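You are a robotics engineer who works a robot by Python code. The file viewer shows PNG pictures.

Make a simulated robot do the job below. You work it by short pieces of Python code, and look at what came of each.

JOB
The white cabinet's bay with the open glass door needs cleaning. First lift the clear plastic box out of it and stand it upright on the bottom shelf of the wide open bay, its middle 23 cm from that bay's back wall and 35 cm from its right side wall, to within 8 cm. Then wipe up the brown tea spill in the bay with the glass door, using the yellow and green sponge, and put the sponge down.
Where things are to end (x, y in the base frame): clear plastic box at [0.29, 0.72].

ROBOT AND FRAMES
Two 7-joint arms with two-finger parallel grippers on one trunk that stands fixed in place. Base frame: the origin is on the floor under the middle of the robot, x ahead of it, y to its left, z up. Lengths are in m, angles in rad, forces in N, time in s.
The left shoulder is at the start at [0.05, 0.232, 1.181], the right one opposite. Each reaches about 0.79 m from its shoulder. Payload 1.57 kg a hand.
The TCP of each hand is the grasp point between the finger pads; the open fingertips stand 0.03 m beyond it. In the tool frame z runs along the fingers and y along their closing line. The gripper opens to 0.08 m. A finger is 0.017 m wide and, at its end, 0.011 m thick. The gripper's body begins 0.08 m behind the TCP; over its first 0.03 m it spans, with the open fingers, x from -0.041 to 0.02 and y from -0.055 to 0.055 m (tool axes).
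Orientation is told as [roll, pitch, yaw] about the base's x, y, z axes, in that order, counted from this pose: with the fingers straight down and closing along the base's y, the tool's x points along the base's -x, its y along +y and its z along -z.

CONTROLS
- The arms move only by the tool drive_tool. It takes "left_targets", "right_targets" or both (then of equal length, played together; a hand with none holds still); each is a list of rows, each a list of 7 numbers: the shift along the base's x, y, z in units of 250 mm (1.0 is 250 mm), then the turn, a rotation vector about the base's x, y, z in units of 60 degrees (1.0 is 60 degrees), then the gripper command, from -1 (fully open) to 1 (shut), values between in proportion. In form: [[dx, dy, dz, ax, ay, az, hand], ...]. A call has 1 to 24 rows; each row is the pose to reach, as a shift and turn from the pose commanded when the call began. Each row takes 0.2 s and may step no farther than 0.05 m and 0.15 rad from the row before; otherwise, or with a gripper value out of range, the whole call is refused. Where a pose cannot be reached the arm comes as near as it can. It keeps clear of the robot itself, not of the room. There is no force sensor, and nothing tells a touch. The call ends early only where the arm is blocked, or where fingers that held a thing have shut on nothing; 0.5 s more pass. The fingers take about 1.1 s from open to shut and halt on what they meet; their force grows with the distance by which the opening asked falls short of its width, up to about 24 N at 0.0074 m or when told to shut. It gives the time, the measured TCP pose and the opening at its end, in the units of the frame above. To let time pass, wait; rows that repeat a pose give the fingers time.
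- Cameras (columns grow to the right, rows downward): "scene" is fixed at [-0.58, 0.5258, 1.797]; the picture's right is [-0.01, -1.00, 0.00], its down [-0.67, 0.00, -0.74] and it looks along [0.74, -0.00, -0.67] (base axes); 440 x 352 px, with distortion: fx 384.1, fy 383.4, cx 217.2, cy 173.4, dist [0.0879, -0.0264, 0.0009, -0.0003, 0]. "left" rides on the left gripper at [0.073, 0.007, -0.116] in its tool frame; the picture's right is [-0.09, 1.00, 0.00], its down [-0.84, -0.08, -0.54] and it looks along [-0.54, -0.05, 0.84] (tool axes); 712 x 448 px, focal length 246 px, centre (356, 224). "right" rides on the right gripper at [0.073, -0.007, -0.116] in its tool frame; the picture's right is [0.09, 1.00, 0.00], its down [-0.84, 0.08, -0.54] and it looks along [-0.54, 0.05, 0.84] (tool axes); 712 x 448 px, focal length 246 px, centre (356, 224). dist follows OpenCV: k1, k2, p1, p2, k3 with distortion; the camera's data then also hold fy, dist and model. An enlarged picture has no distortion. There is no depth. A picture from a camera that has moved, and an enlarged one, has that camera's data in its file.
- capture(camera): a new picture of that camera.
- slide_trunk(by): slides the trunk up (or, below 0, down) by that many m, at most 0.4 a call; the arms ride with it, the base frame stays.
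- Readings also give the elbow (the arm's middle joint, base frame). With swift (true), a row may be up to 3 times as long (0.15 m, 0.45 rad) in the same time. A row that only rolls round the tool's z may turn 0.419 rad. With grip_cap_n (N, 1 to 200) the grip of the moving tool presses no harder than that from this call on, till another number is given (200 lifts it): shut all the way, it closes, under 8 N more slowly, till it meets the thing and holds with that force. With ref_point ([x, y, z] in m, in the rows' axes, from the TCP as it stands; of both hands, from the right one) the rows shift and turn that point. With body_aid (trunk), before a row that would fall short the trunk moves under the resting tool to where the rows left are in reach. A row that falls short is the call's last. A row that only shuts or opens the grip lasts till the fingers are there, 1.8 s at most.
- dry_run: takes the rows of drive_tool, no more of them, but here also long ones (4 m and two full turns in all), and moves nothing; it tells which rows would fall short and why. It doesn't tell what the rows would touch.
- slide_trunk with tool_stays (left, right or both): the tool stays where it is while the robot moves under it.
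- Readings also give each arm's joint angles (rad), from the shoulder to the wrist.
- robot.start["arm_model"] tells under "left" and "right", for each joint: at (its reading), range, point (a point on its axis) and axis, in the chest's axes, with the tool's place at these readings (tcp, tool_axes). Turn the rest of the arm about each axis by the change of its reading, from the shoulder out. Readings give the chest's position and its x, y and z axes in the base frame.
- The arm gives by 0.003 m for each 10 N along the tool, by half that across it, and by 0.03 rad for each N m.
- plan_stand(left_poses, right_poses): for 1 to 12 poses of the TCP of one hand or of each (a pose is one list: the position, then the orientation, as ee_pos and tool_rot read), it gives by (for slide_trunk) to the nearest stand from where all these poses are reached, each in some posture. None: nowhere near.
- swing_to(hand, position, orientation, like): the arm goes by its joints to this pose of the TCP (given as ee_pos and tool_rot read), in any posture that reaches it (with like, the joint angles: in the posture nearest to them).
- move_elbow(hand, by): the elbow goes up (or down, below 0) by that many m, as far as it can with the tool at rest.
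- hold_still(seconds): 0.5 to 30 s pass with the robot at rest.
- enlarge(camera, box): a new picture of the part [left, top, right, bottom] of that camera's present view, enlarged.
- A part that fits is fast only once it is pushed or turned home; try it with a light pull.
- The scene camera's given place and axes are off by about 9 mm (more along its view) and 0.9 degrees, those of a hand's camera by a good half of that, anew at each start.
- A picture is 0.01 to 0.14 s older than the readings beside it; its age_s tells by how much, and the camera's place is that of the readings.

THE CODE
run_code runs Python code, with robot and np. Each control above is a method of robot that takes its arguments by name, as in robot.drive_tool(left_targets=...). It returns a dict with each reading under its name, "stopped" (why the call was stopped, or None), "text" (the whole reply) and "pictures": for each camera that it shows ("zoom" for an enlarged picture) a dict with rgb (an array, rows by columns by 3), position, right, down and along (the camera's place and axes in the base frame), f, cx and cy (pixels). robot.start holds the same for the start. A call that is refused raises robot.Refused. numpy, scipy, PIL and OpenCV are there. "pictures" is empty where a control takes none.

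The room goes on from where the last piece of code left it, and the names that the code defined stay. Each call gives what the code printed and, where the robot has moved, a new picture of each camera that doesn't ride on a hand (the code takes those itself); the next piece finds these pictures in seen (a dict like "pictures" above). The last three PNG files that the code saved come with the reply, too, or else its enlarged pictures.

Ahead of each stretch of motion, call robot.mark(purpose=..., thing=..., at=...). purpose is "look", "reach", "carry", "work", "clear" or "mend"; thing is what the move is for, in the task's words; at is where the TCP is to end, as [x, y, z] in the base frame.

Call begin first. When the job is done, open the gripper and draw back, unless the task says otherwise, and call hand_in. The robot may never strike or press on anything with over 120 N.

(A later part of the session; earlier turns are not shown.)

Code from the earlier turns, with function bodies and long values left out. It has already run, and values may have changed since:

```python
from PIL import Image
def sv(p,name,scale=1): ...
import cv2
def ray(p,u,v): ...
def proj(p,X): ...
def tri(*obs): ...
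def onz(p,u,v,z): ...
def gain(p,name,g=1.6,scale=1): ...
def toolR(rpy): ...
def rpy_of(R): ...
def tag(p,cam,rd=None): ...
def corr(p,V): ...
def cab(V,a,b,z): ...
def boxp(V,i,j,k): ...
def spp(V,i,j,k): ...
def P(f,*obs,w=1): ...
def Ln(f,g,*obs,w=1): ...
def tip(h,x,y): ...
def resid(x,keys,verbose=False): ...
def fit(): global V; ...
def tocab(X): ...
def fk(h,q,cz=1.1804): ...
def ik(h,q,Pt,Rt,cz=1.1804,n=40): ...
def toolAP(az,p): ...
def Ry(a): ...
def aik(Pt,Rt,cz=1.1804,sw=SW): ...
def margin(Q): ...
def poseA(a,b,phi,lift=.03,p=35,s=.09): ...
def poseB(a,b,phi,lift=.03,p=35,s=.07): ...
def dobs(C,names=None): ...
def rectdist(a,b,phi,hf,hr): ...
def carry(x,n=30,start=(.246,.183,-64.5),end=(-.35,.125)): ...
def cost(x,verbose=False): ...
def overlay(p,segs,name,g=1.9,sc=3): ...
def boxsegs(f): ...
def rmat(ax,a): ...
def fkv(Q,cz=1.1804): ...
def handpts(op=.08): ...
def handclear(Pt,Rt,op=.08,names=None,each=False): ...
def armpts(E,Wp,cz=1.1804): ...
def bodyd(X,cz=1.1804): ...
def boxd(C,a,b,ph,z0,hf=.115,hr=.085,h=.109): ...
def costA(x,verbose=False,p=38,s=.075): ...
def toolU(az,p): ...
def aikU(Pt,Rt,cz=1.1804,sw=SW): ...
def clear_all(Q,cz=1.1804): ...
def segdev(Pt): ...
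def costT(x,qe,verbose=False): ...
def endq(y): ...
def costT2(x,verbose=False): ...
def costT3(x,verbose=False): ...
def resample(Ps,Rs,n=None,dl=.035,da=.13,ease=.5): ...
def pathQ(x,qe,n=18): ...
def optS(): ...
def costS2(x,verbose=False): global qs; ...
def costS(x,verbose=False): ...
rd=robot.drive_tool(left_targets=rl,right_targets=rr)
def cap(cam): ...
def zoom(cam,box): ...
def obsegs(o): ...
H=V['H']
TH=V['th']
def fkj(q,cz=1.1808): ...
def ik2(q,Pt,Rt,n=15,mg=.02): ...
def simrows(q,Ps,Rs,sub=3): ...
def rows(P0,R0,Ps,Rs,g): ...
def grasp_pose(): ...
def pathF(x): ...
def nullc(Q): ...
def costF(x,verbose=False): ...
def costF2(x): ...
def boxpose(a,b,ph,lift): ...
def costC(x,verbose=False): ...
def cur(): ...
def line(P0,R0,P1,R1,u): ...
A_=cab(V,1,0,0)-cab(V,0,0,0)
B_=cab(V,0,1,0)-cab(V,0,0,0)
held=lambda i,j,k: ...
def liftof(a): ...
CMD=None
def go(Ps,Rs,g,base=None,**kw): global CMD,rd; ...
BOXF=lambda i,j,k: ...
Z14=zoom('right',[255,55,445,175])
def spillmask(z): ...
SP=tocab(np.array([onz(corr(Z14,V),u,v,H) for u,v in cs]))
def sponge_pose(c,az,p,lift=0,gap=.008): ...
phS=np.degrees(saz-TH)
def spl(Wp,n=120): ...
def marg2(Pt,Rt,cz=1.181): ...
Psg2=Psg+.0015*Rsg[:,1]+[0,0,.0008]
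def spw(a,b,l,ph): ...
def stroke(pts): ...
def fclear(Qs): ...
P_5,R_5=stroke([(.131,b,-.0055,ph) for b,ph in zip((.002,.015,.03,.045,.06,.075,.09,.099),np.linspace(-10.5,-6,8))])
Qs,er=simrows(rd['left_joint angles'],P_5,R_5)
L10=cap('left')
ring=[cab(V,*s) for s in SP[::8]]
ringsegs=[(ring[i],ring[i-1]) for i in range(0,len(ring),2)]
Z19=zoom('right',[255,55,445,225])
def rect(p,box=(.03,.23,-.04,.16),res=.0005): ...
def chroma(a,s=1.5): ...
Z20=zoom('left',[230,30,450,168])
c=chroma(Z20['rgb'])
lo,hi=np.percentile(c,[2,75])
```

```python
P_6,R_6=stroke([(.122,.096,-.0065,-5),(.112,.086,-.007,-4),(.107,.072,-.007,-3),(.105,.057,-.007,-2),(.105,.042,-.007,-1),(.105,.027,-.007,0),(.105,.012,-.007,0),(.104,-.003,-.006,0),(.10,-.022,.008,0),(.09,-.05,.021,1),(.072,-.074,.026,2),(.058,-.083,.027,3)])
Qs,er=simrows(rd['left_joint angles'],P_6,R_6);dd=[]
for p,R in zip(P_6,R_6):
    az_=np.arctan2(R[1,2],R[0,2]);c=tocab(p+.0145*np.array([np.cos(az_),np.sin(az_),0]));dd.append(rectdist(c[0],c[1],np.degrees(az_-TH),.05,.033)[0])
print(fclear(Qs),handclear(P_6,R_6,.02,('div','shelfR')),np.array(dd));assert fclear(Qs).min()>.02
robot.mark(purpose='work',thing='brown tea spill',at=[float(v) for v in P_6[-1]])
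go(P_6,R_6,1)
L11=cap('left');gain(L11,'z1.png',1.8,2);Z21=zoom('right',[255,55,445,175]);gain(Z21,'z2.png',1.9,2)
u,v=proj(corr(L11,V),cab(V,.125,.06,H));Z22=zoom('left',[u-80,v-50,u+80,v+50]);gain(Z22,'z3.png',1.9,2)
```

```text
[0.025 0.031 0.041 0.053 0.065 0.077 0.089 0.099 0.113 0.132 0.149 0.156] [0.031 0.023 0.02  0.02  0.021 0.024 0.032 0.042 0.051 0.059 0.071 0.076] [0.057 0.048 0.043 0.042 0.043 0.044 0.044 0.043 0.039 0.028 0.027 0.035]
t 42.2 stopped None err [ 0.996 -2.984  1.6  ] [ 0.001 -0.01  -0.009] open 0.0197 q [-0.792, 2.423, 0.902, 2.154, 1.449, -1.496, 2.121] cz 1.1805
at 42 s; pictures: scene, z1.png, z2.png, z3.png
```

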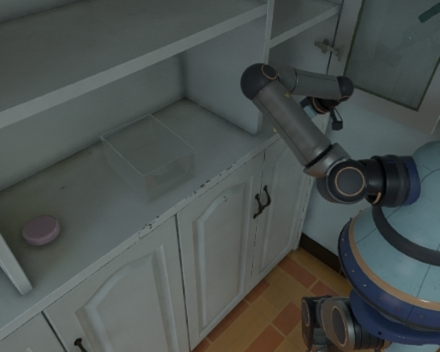

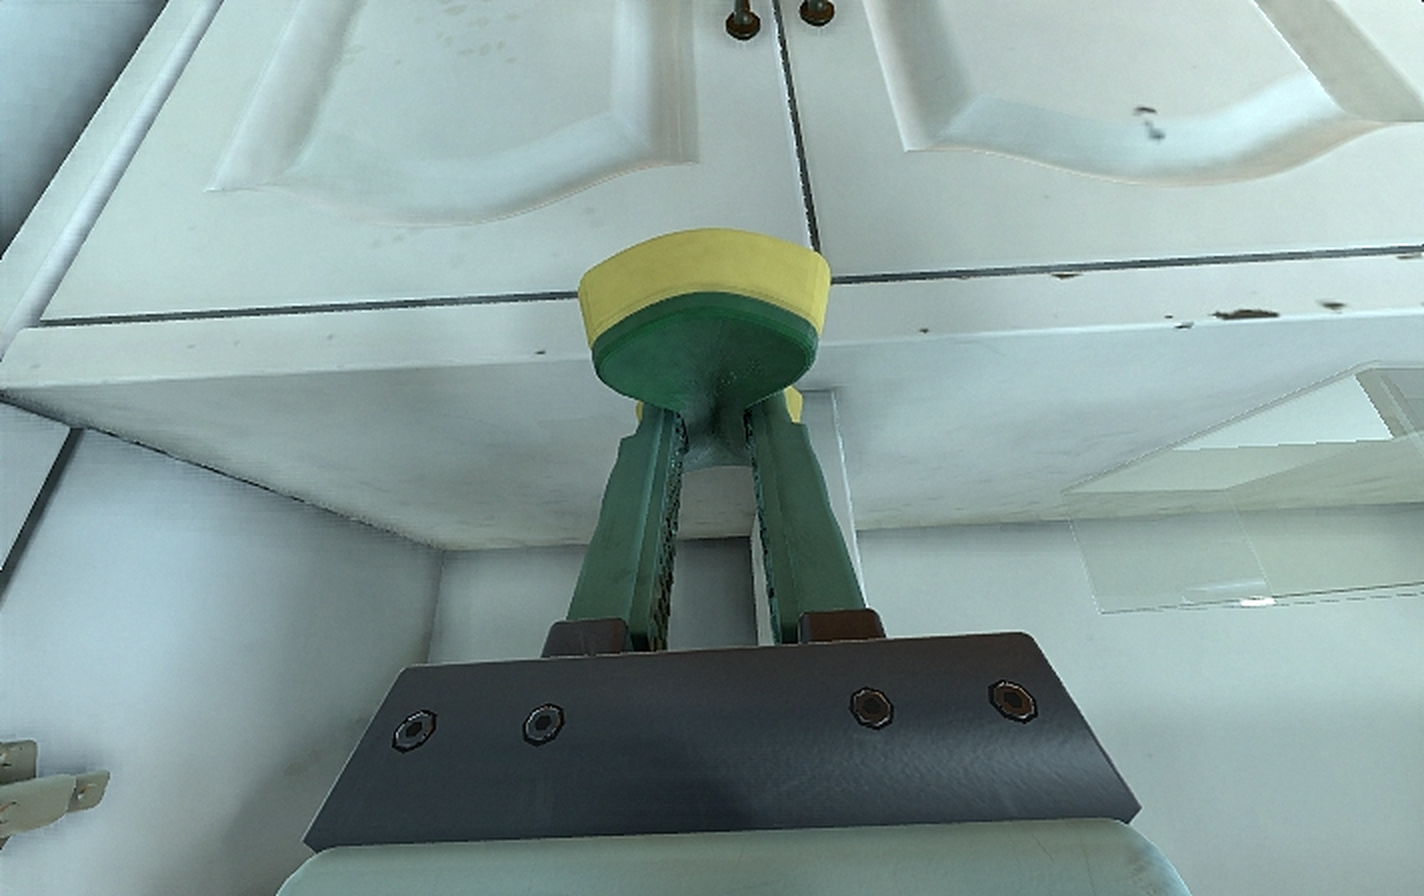

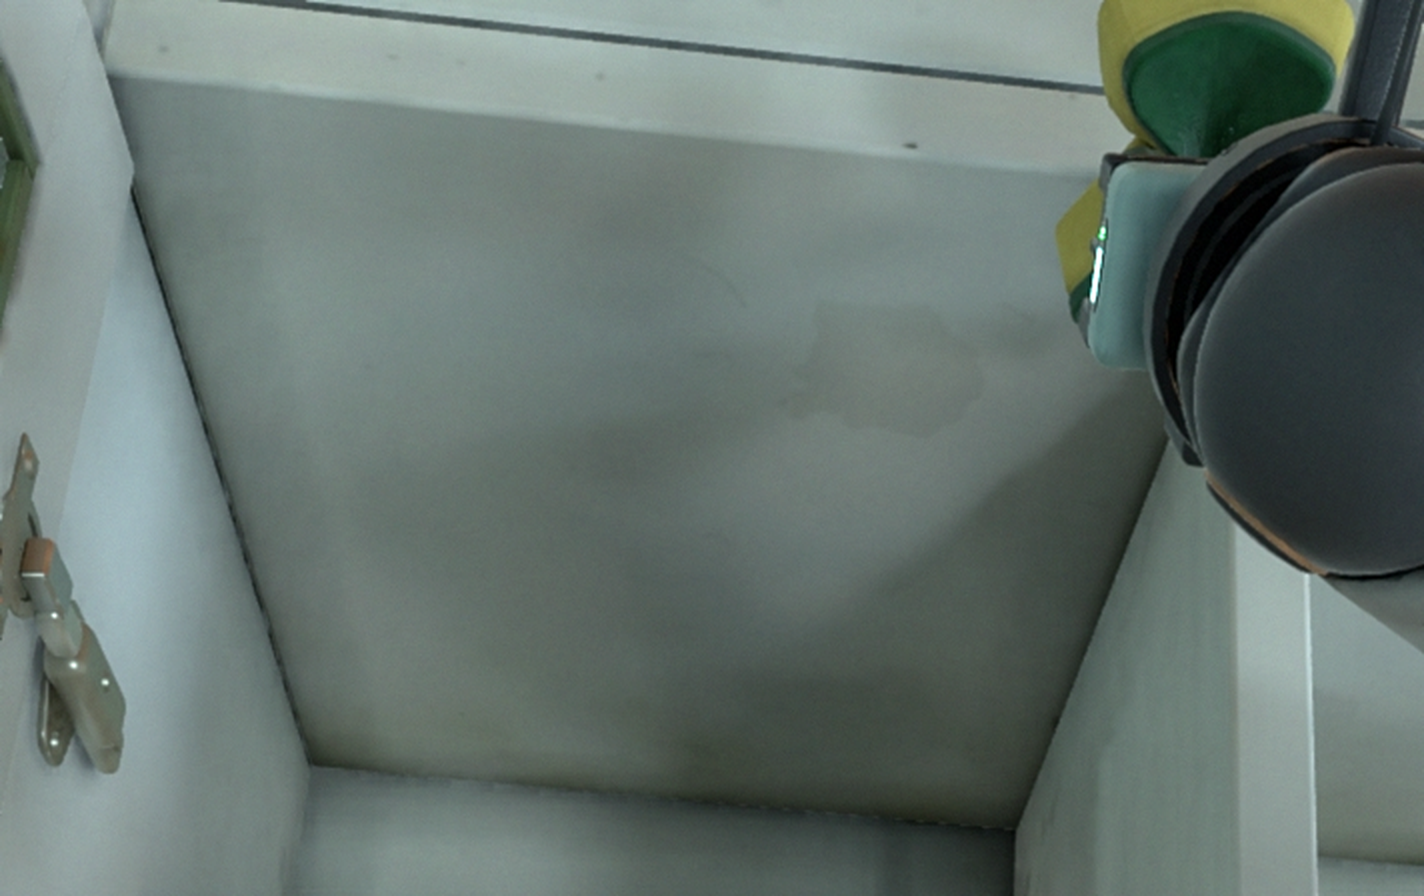

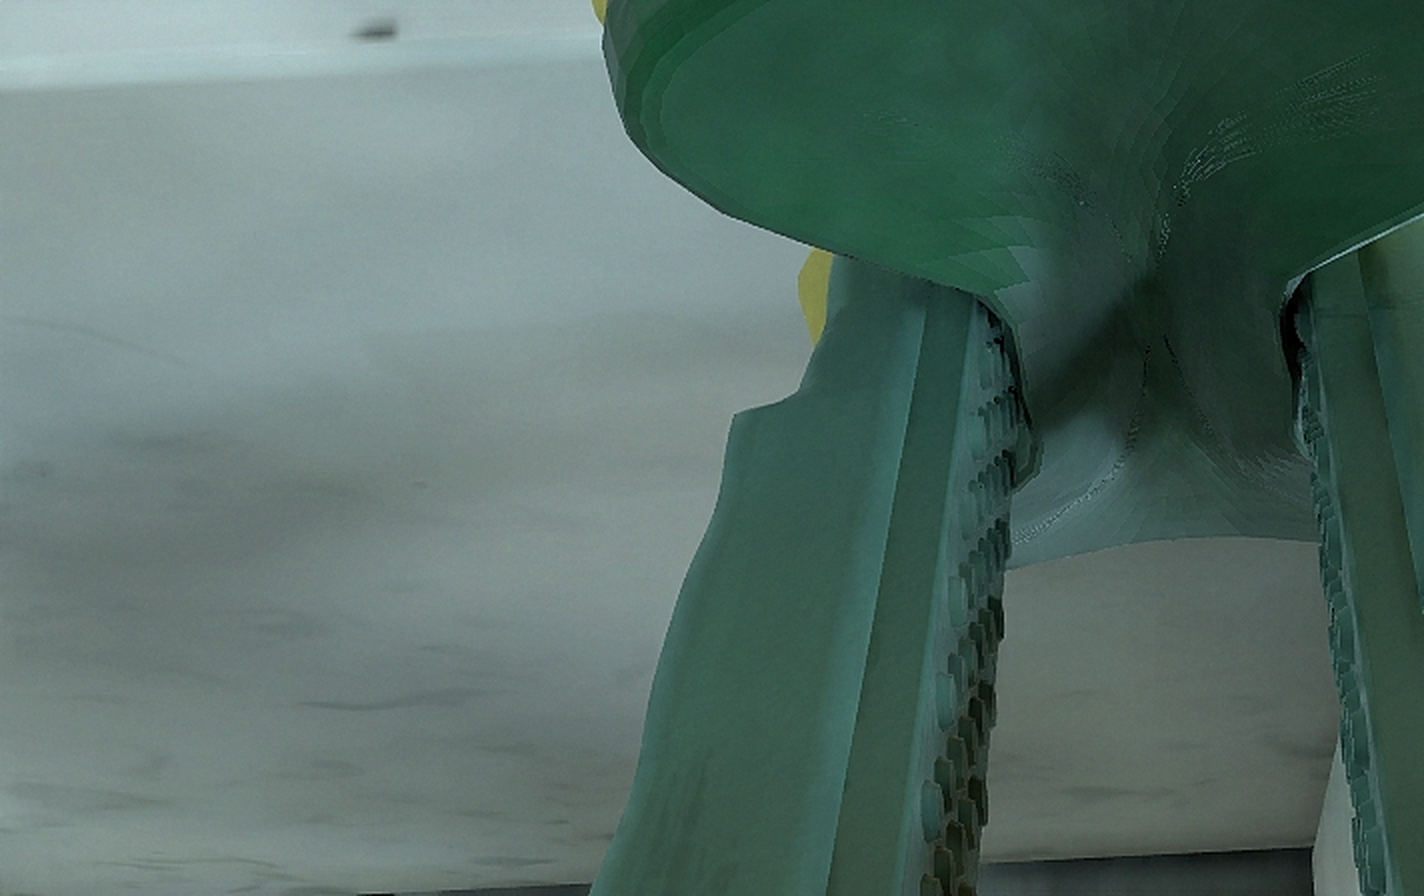

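```python
Zs=[zoom('right',[335,75,415,135]) for _ in range(4)]
bx=(.06,.22,-.02,.12);Aft=np.mean([rect(z,bx) for z in Zs],0);Bef=rect(Z14,bx)
rt=cv2.GaussianBlur(Aft,(0,0),2)/cv2.GaussianBlur(Bef,(0,0),2)
def nrm(a,lo=1,hi=99):
    l,h=np.percentile(a,[lo,hi]);return (np.clip((a-l)/(h-l),0,1)*255).astype(np.uint8)
g=cv2.GaussianBlur(Aft,(0,0),1)
im=np.concatenate([nrm(g,8,99.5),np.repeat(nrm(chroma(Aft,2),3,96)[...,None],3,2)],1);Image.fromarray(im).resize((1280,560)).save('z1.png')
for b in(.035,.048,.06,.085):
    r=int((bx[3]-b)/.0005);print(b,'\n lum',g[r,40:260:12].mean(1).round(1),'\n r/b',chroma(Aft,3)[r,40:260:12])
print('a',(bx[0]+np.arange(40,260,12)*.0005));r=int((bx[3]-.048)/.0005);print('before',chroma(Bef,3)[r,40:260:12])
```

```text
0.035 
 lum [59.2 56.5 56.5 60.3 61.4 61.4 63.2 63.6 63.5 64.3 64.8 65.6 65.  63.5 66.3 66.2 66.6 66.4 66.1] 
 r/b [0.934 0.935 0.942 0.941 0.94  0.944 0.944 0.946 0.945 0.941 0.938 0.932 0.928 0.923 0.904 0.905 0.899 0.895 0.895]
0.048 
 lum [61.6 63.4 64.7 64.9 63.  63.8 64.3 65.1 65.5 66.  65.5 64.1 62.4 60.3 61.9 61.  60.5 60.  59. ] 
 r/b [0.931 0.932 0.933 0.938 0.951 0.951 0.951 0.951 0.951 0.947 0.945 0.942 0.943 0.942 0.923 0.923 0.919 0.917 0.911]
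0.06 
 lum [59.2 60.8 62.4 63.6 61.1 61.9 62.6 62.9 62.9 62.8 62.3 60.8 59.4 58.6 59.5 58.6 58.1 57.2 55.2] 
 r/b [0.93  0.93  0.932 0.934 0.948 0.947 0.956 0.956 0.956 0.958 0.954 0.956 0.957 0.952 0.94  0.939 0.935 0.931 0.927]
0.085 
 lum [56.3 58.6 60.2 61.7 62.9 64.2 64.6 64.6 64.6 65.2 65.3 64.7 64.4 63.5 62.9 60.6 56.7 53.6 51.2] 
 r/b [0.935 0.93  0.923 0.928 0.935 0.939 0.935 0.933 0.935 0.947 0.943 0.933 0.934 0.934 0.942 0.94  0.95  0.951 0.944]
a [0.08  0.086 0.092 0.098 0.104 0.11  0.116 0.122 0.128 0.134 0.14  0.146 0.152 0.158 0.164 0.17  0.176 0.182 0.188]
before [0.936 0.941 0.937 0.939 0.991 1.152 1.21  1.238 1.248 1.253 1.239 1.222 1.179 1.08  0.93  0.931 0.924 0.918 0.926]
at 42 s; pictures: z1.png
```

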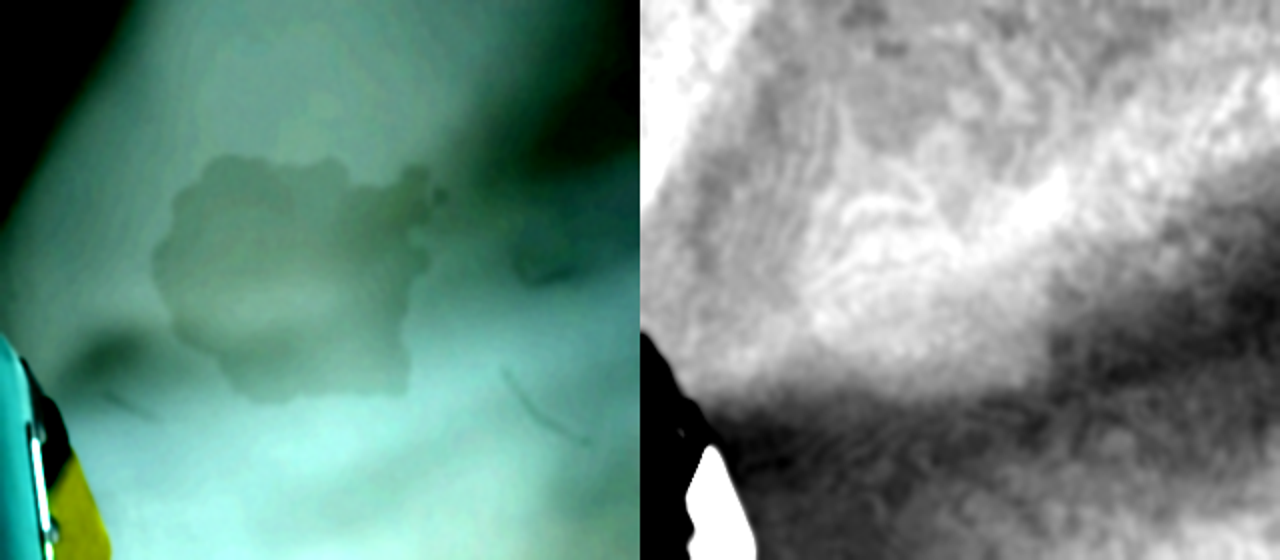

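```python
u,v=proj(corr(L11,V),cab(V,.16,.06,H));Z23=zoom('left',[u-40,v-25,u+40,v+25]);Image.fromarray(nrm(Z23['rgb'].astype(float),.2,99.8)).save('z1.png')
cS=tocab(CMD[0]);cE=tocab(Psg2)
Pk4,Rk4=spl([[*cS,3,55],spw(.005,-.088,.027,7),spw(-.055,-.074,.027,12),spw(-.112,-.002,.02,phS-3),[cE[0],cE[1],cE[2]-.001,phS,55]])
P_7,R_7=resample(Pk4,Rk4,None,.03,.09,.6);dd=[]
for p,R in zip(P_7,R_7):
    az_=np.arctan2(R[1,2],R[0,2]);c=tocab(p+.0145*np.array([np.cos(az_),np.sin(az_),0]));dd.append(rectdist(c[0],c[1],np.degrees(az_-TH),.05,.033)[0])
P_8=P_7[-1]+np.array([[0,0,0],[0,0,.012],[0,0,.04],[0,0,.07],[0,0,.095],[0,0,.11]])-np.array([0,0,.003,.015,.035,.05])[:,None]*B_;R_8=np.array([R_7[-1]]*6)
Qs,er=simrows(rd['left_joint angles'],np.r_[P_7,P_8],np.r_[R_7,R_8]);print(np.array(dd),fclear(Qs).min(),er.max(),Qs[-1],handclear(P_8,R_8,.08,('div',)))
print(robot.dry_run(left_targets=rows(*CMD,np.r_[P_7,P_8],np.r_[R_7,R_8],1))['text'])
```

```text
[0.036 0.036 0.033 0.029 0.044 0.06  0.068 0.07  0.07  0.07 ] 0.08026419516951286 2.6187369359084265e-07 [-0.361  1.899  0.761  2.174  1.47  -1.957  1.93 ] [0.044 0.044 0.046 0.05  0.059 0.066]
every row is in reach
at 42 s; pictures: scene, z1.png
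```

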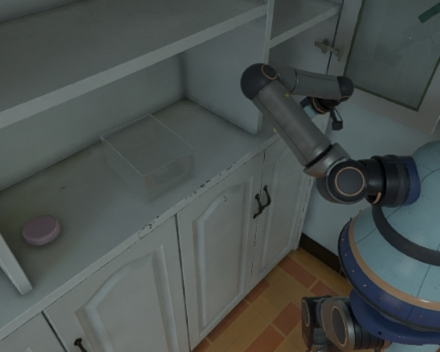

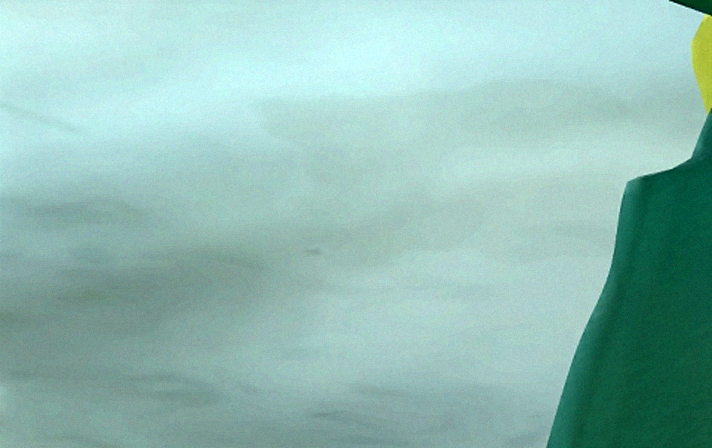

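```python
Pk4,Rk4=spl([[*cS,3,55],spw(.005,-.088,.027,7),spw(-.057,-.074,.027,12),spw(-.113,.006,.02,phS-3),[cE[0],cE[1]+.012,cE[2]-.001,phS,55]])
P_7,R_7=resample(Pk4,Rk4,None,.028,.09,.65)
P_8=P_7[-1]+np.array([[0,0,0],[0,0,.012],[0,0,.04],[0,0,.07],[0,0,.097],[0,0,.115]])-np.array([0,0,.003,.015,.035,.05])[:,None]*B_
robot.mark(purpose='carry',thing='yellow and green sponge',at=[float(v) for v in P_7[-1]])
go(P_7,R_7,1);assert cur()[0][2]<1.044
robot.mark(purpose='clear',thing='yellow and green sponge',at=[float(v) for v in P_8[-1]])
go(P_8,R_8,-1);print(rd['text'])
Rf_=cap('right');gain(Rf_,'z1.png',1.8,2);Z24=zoom('right',[255,55,445,175]);gain(Z24,'z2.png',1.9,2)
Z25=zoom('scene',[0,40,320,270]);overlay(Z25,boxsegs(BOXF),'z3.png',1.8,3);print(BOXF(.5,.5,0),tocab(BOXF(.5,.5,0)),V['D'])
```

```text
t 44.8 stopped None err [ 2.522 -3.599  2.508] [ 0.005 -0.008  0.   ] open 0.0198 q [-0.597, 1.866, 0.576, 2.075, 1.187, -1.637, 1.948] cz 1.1802
t 47.1 stopped None err [ 1.997 -5.163 -0.392] [ 0.006 -0.009  0.001] open 0.0798 q [-0.26, 1.974, 0.616, 2.129, 1.492, -1.866, 1.913] cz 1.1791
t: 47.1
left_ee_pos: [0.3552, 0.4329, 1.1529]
left_tool_rot: [-0.008, -0.619, 1.273]
left_opening: 0.0798
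left_joint angles: [-0.26, 1.974, 0.616, 2.129, 1.492, -1.866, 1.913]
left_elbow: [0.0965, 0.502, 1.2988]
right_ee_pos: [0.329, 0.0072, 1.4592]
right_tool_rot: [0.003, -0.701, 0.785]
right_opening: 0.0798
right_joint angles: [2.592, 0.293, -1.306, 1.232, -1.009, 1.653, -2.634]
right_elbow: [0.1952, -0.2986, 1.4279]
left joints allow a turn about the tool's z of: [4.887, -1.047]
trunk travel left (down, up): [-0.349, 0.093]
chest position: [-0.0009, -0.0001, 1.1791]
chest axes: [[1.0, 0.0, 0.0], [0.0, 1.0, 0.0], [0.0, 0.0, 1.0]]
[0.294 0.715 1.001] [-0.353  0.123  1.001] 0.35336033881665563
at 47 s; pictures: scene, z1.png, z2.png, z3.png
```

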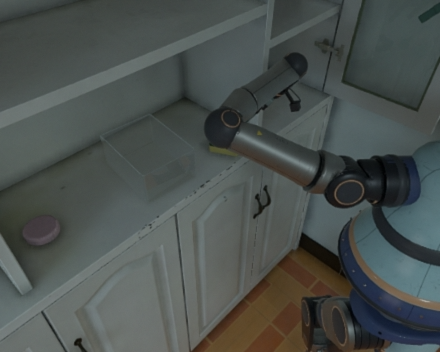

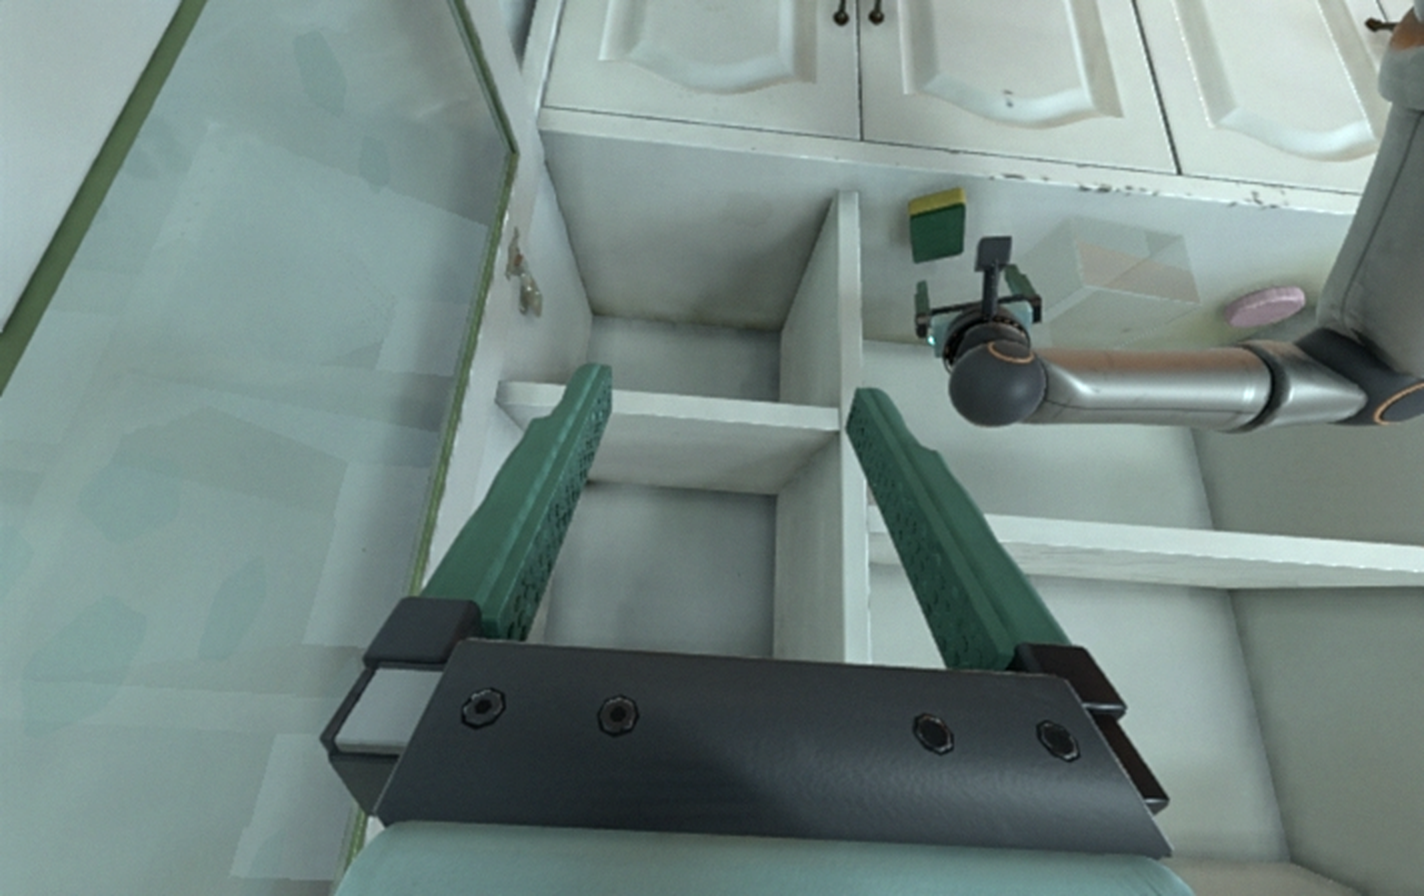

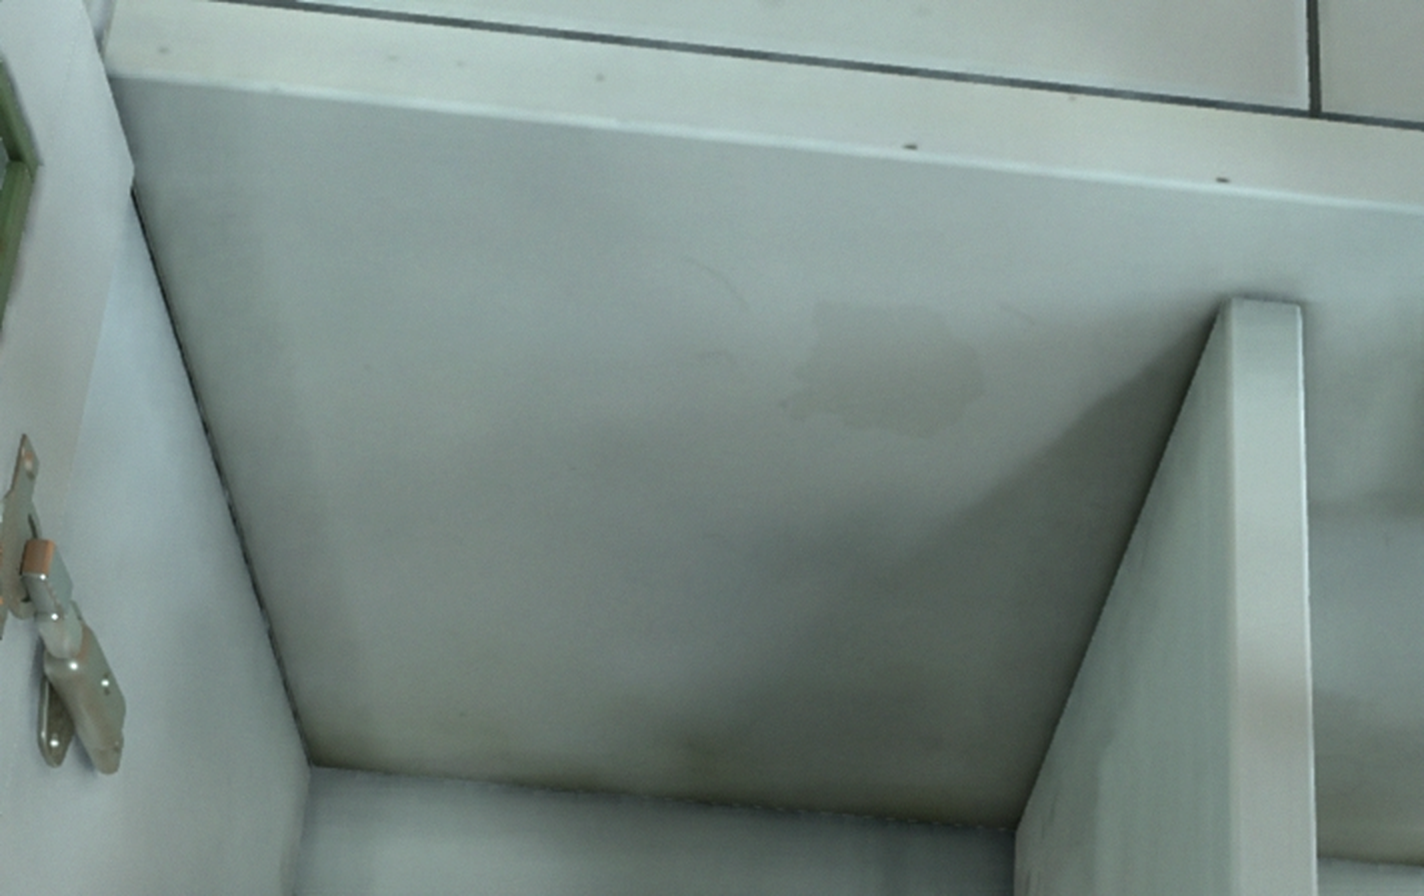

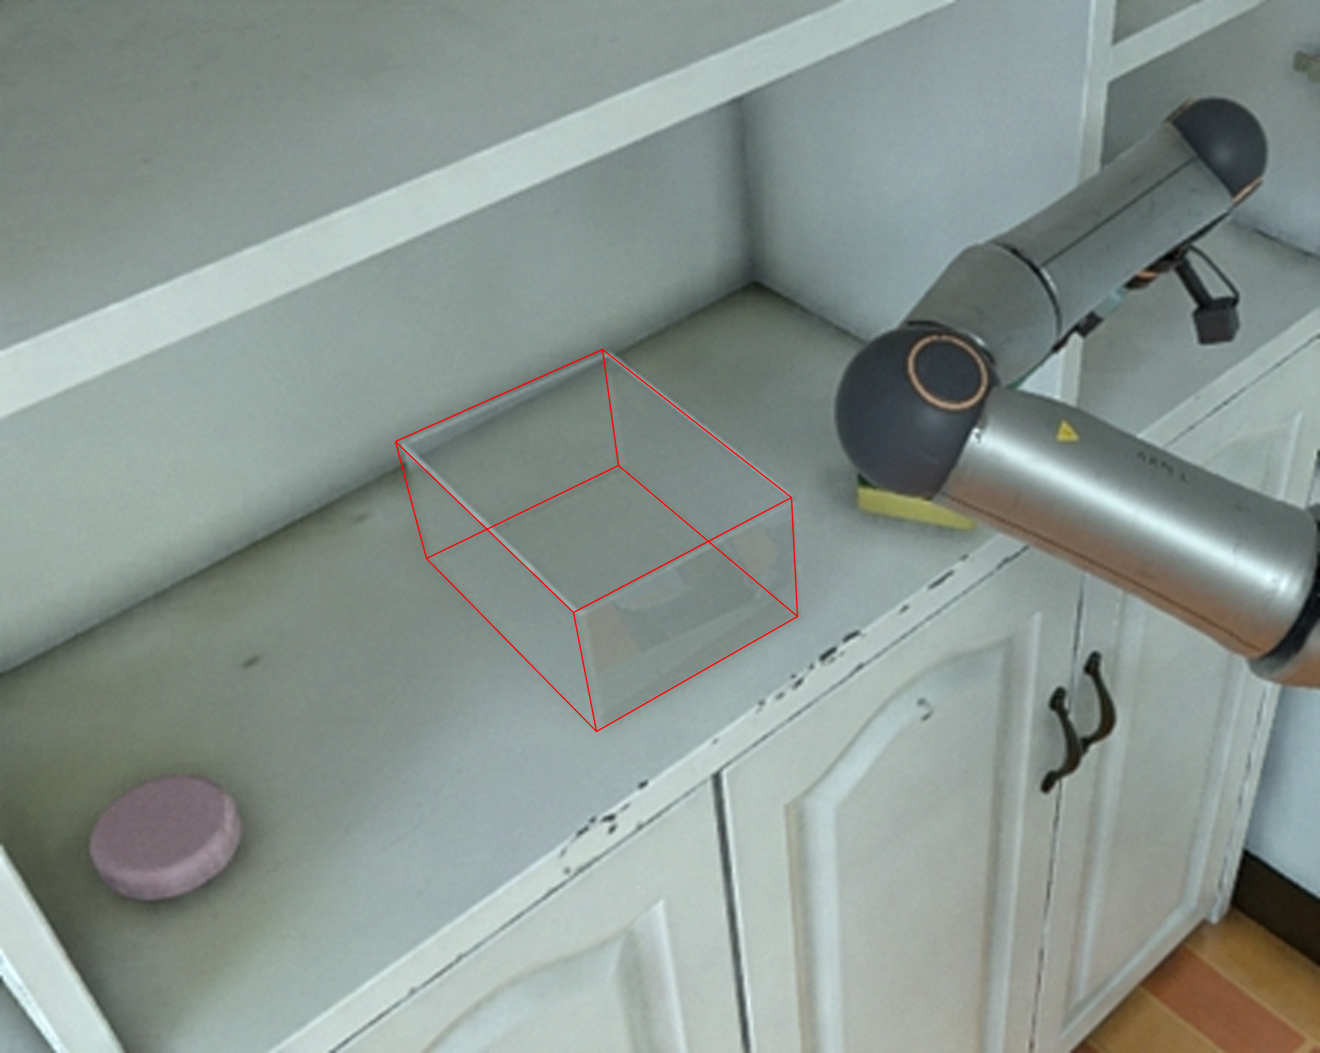

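Request:
hand_in()

```text
Handed in.
```

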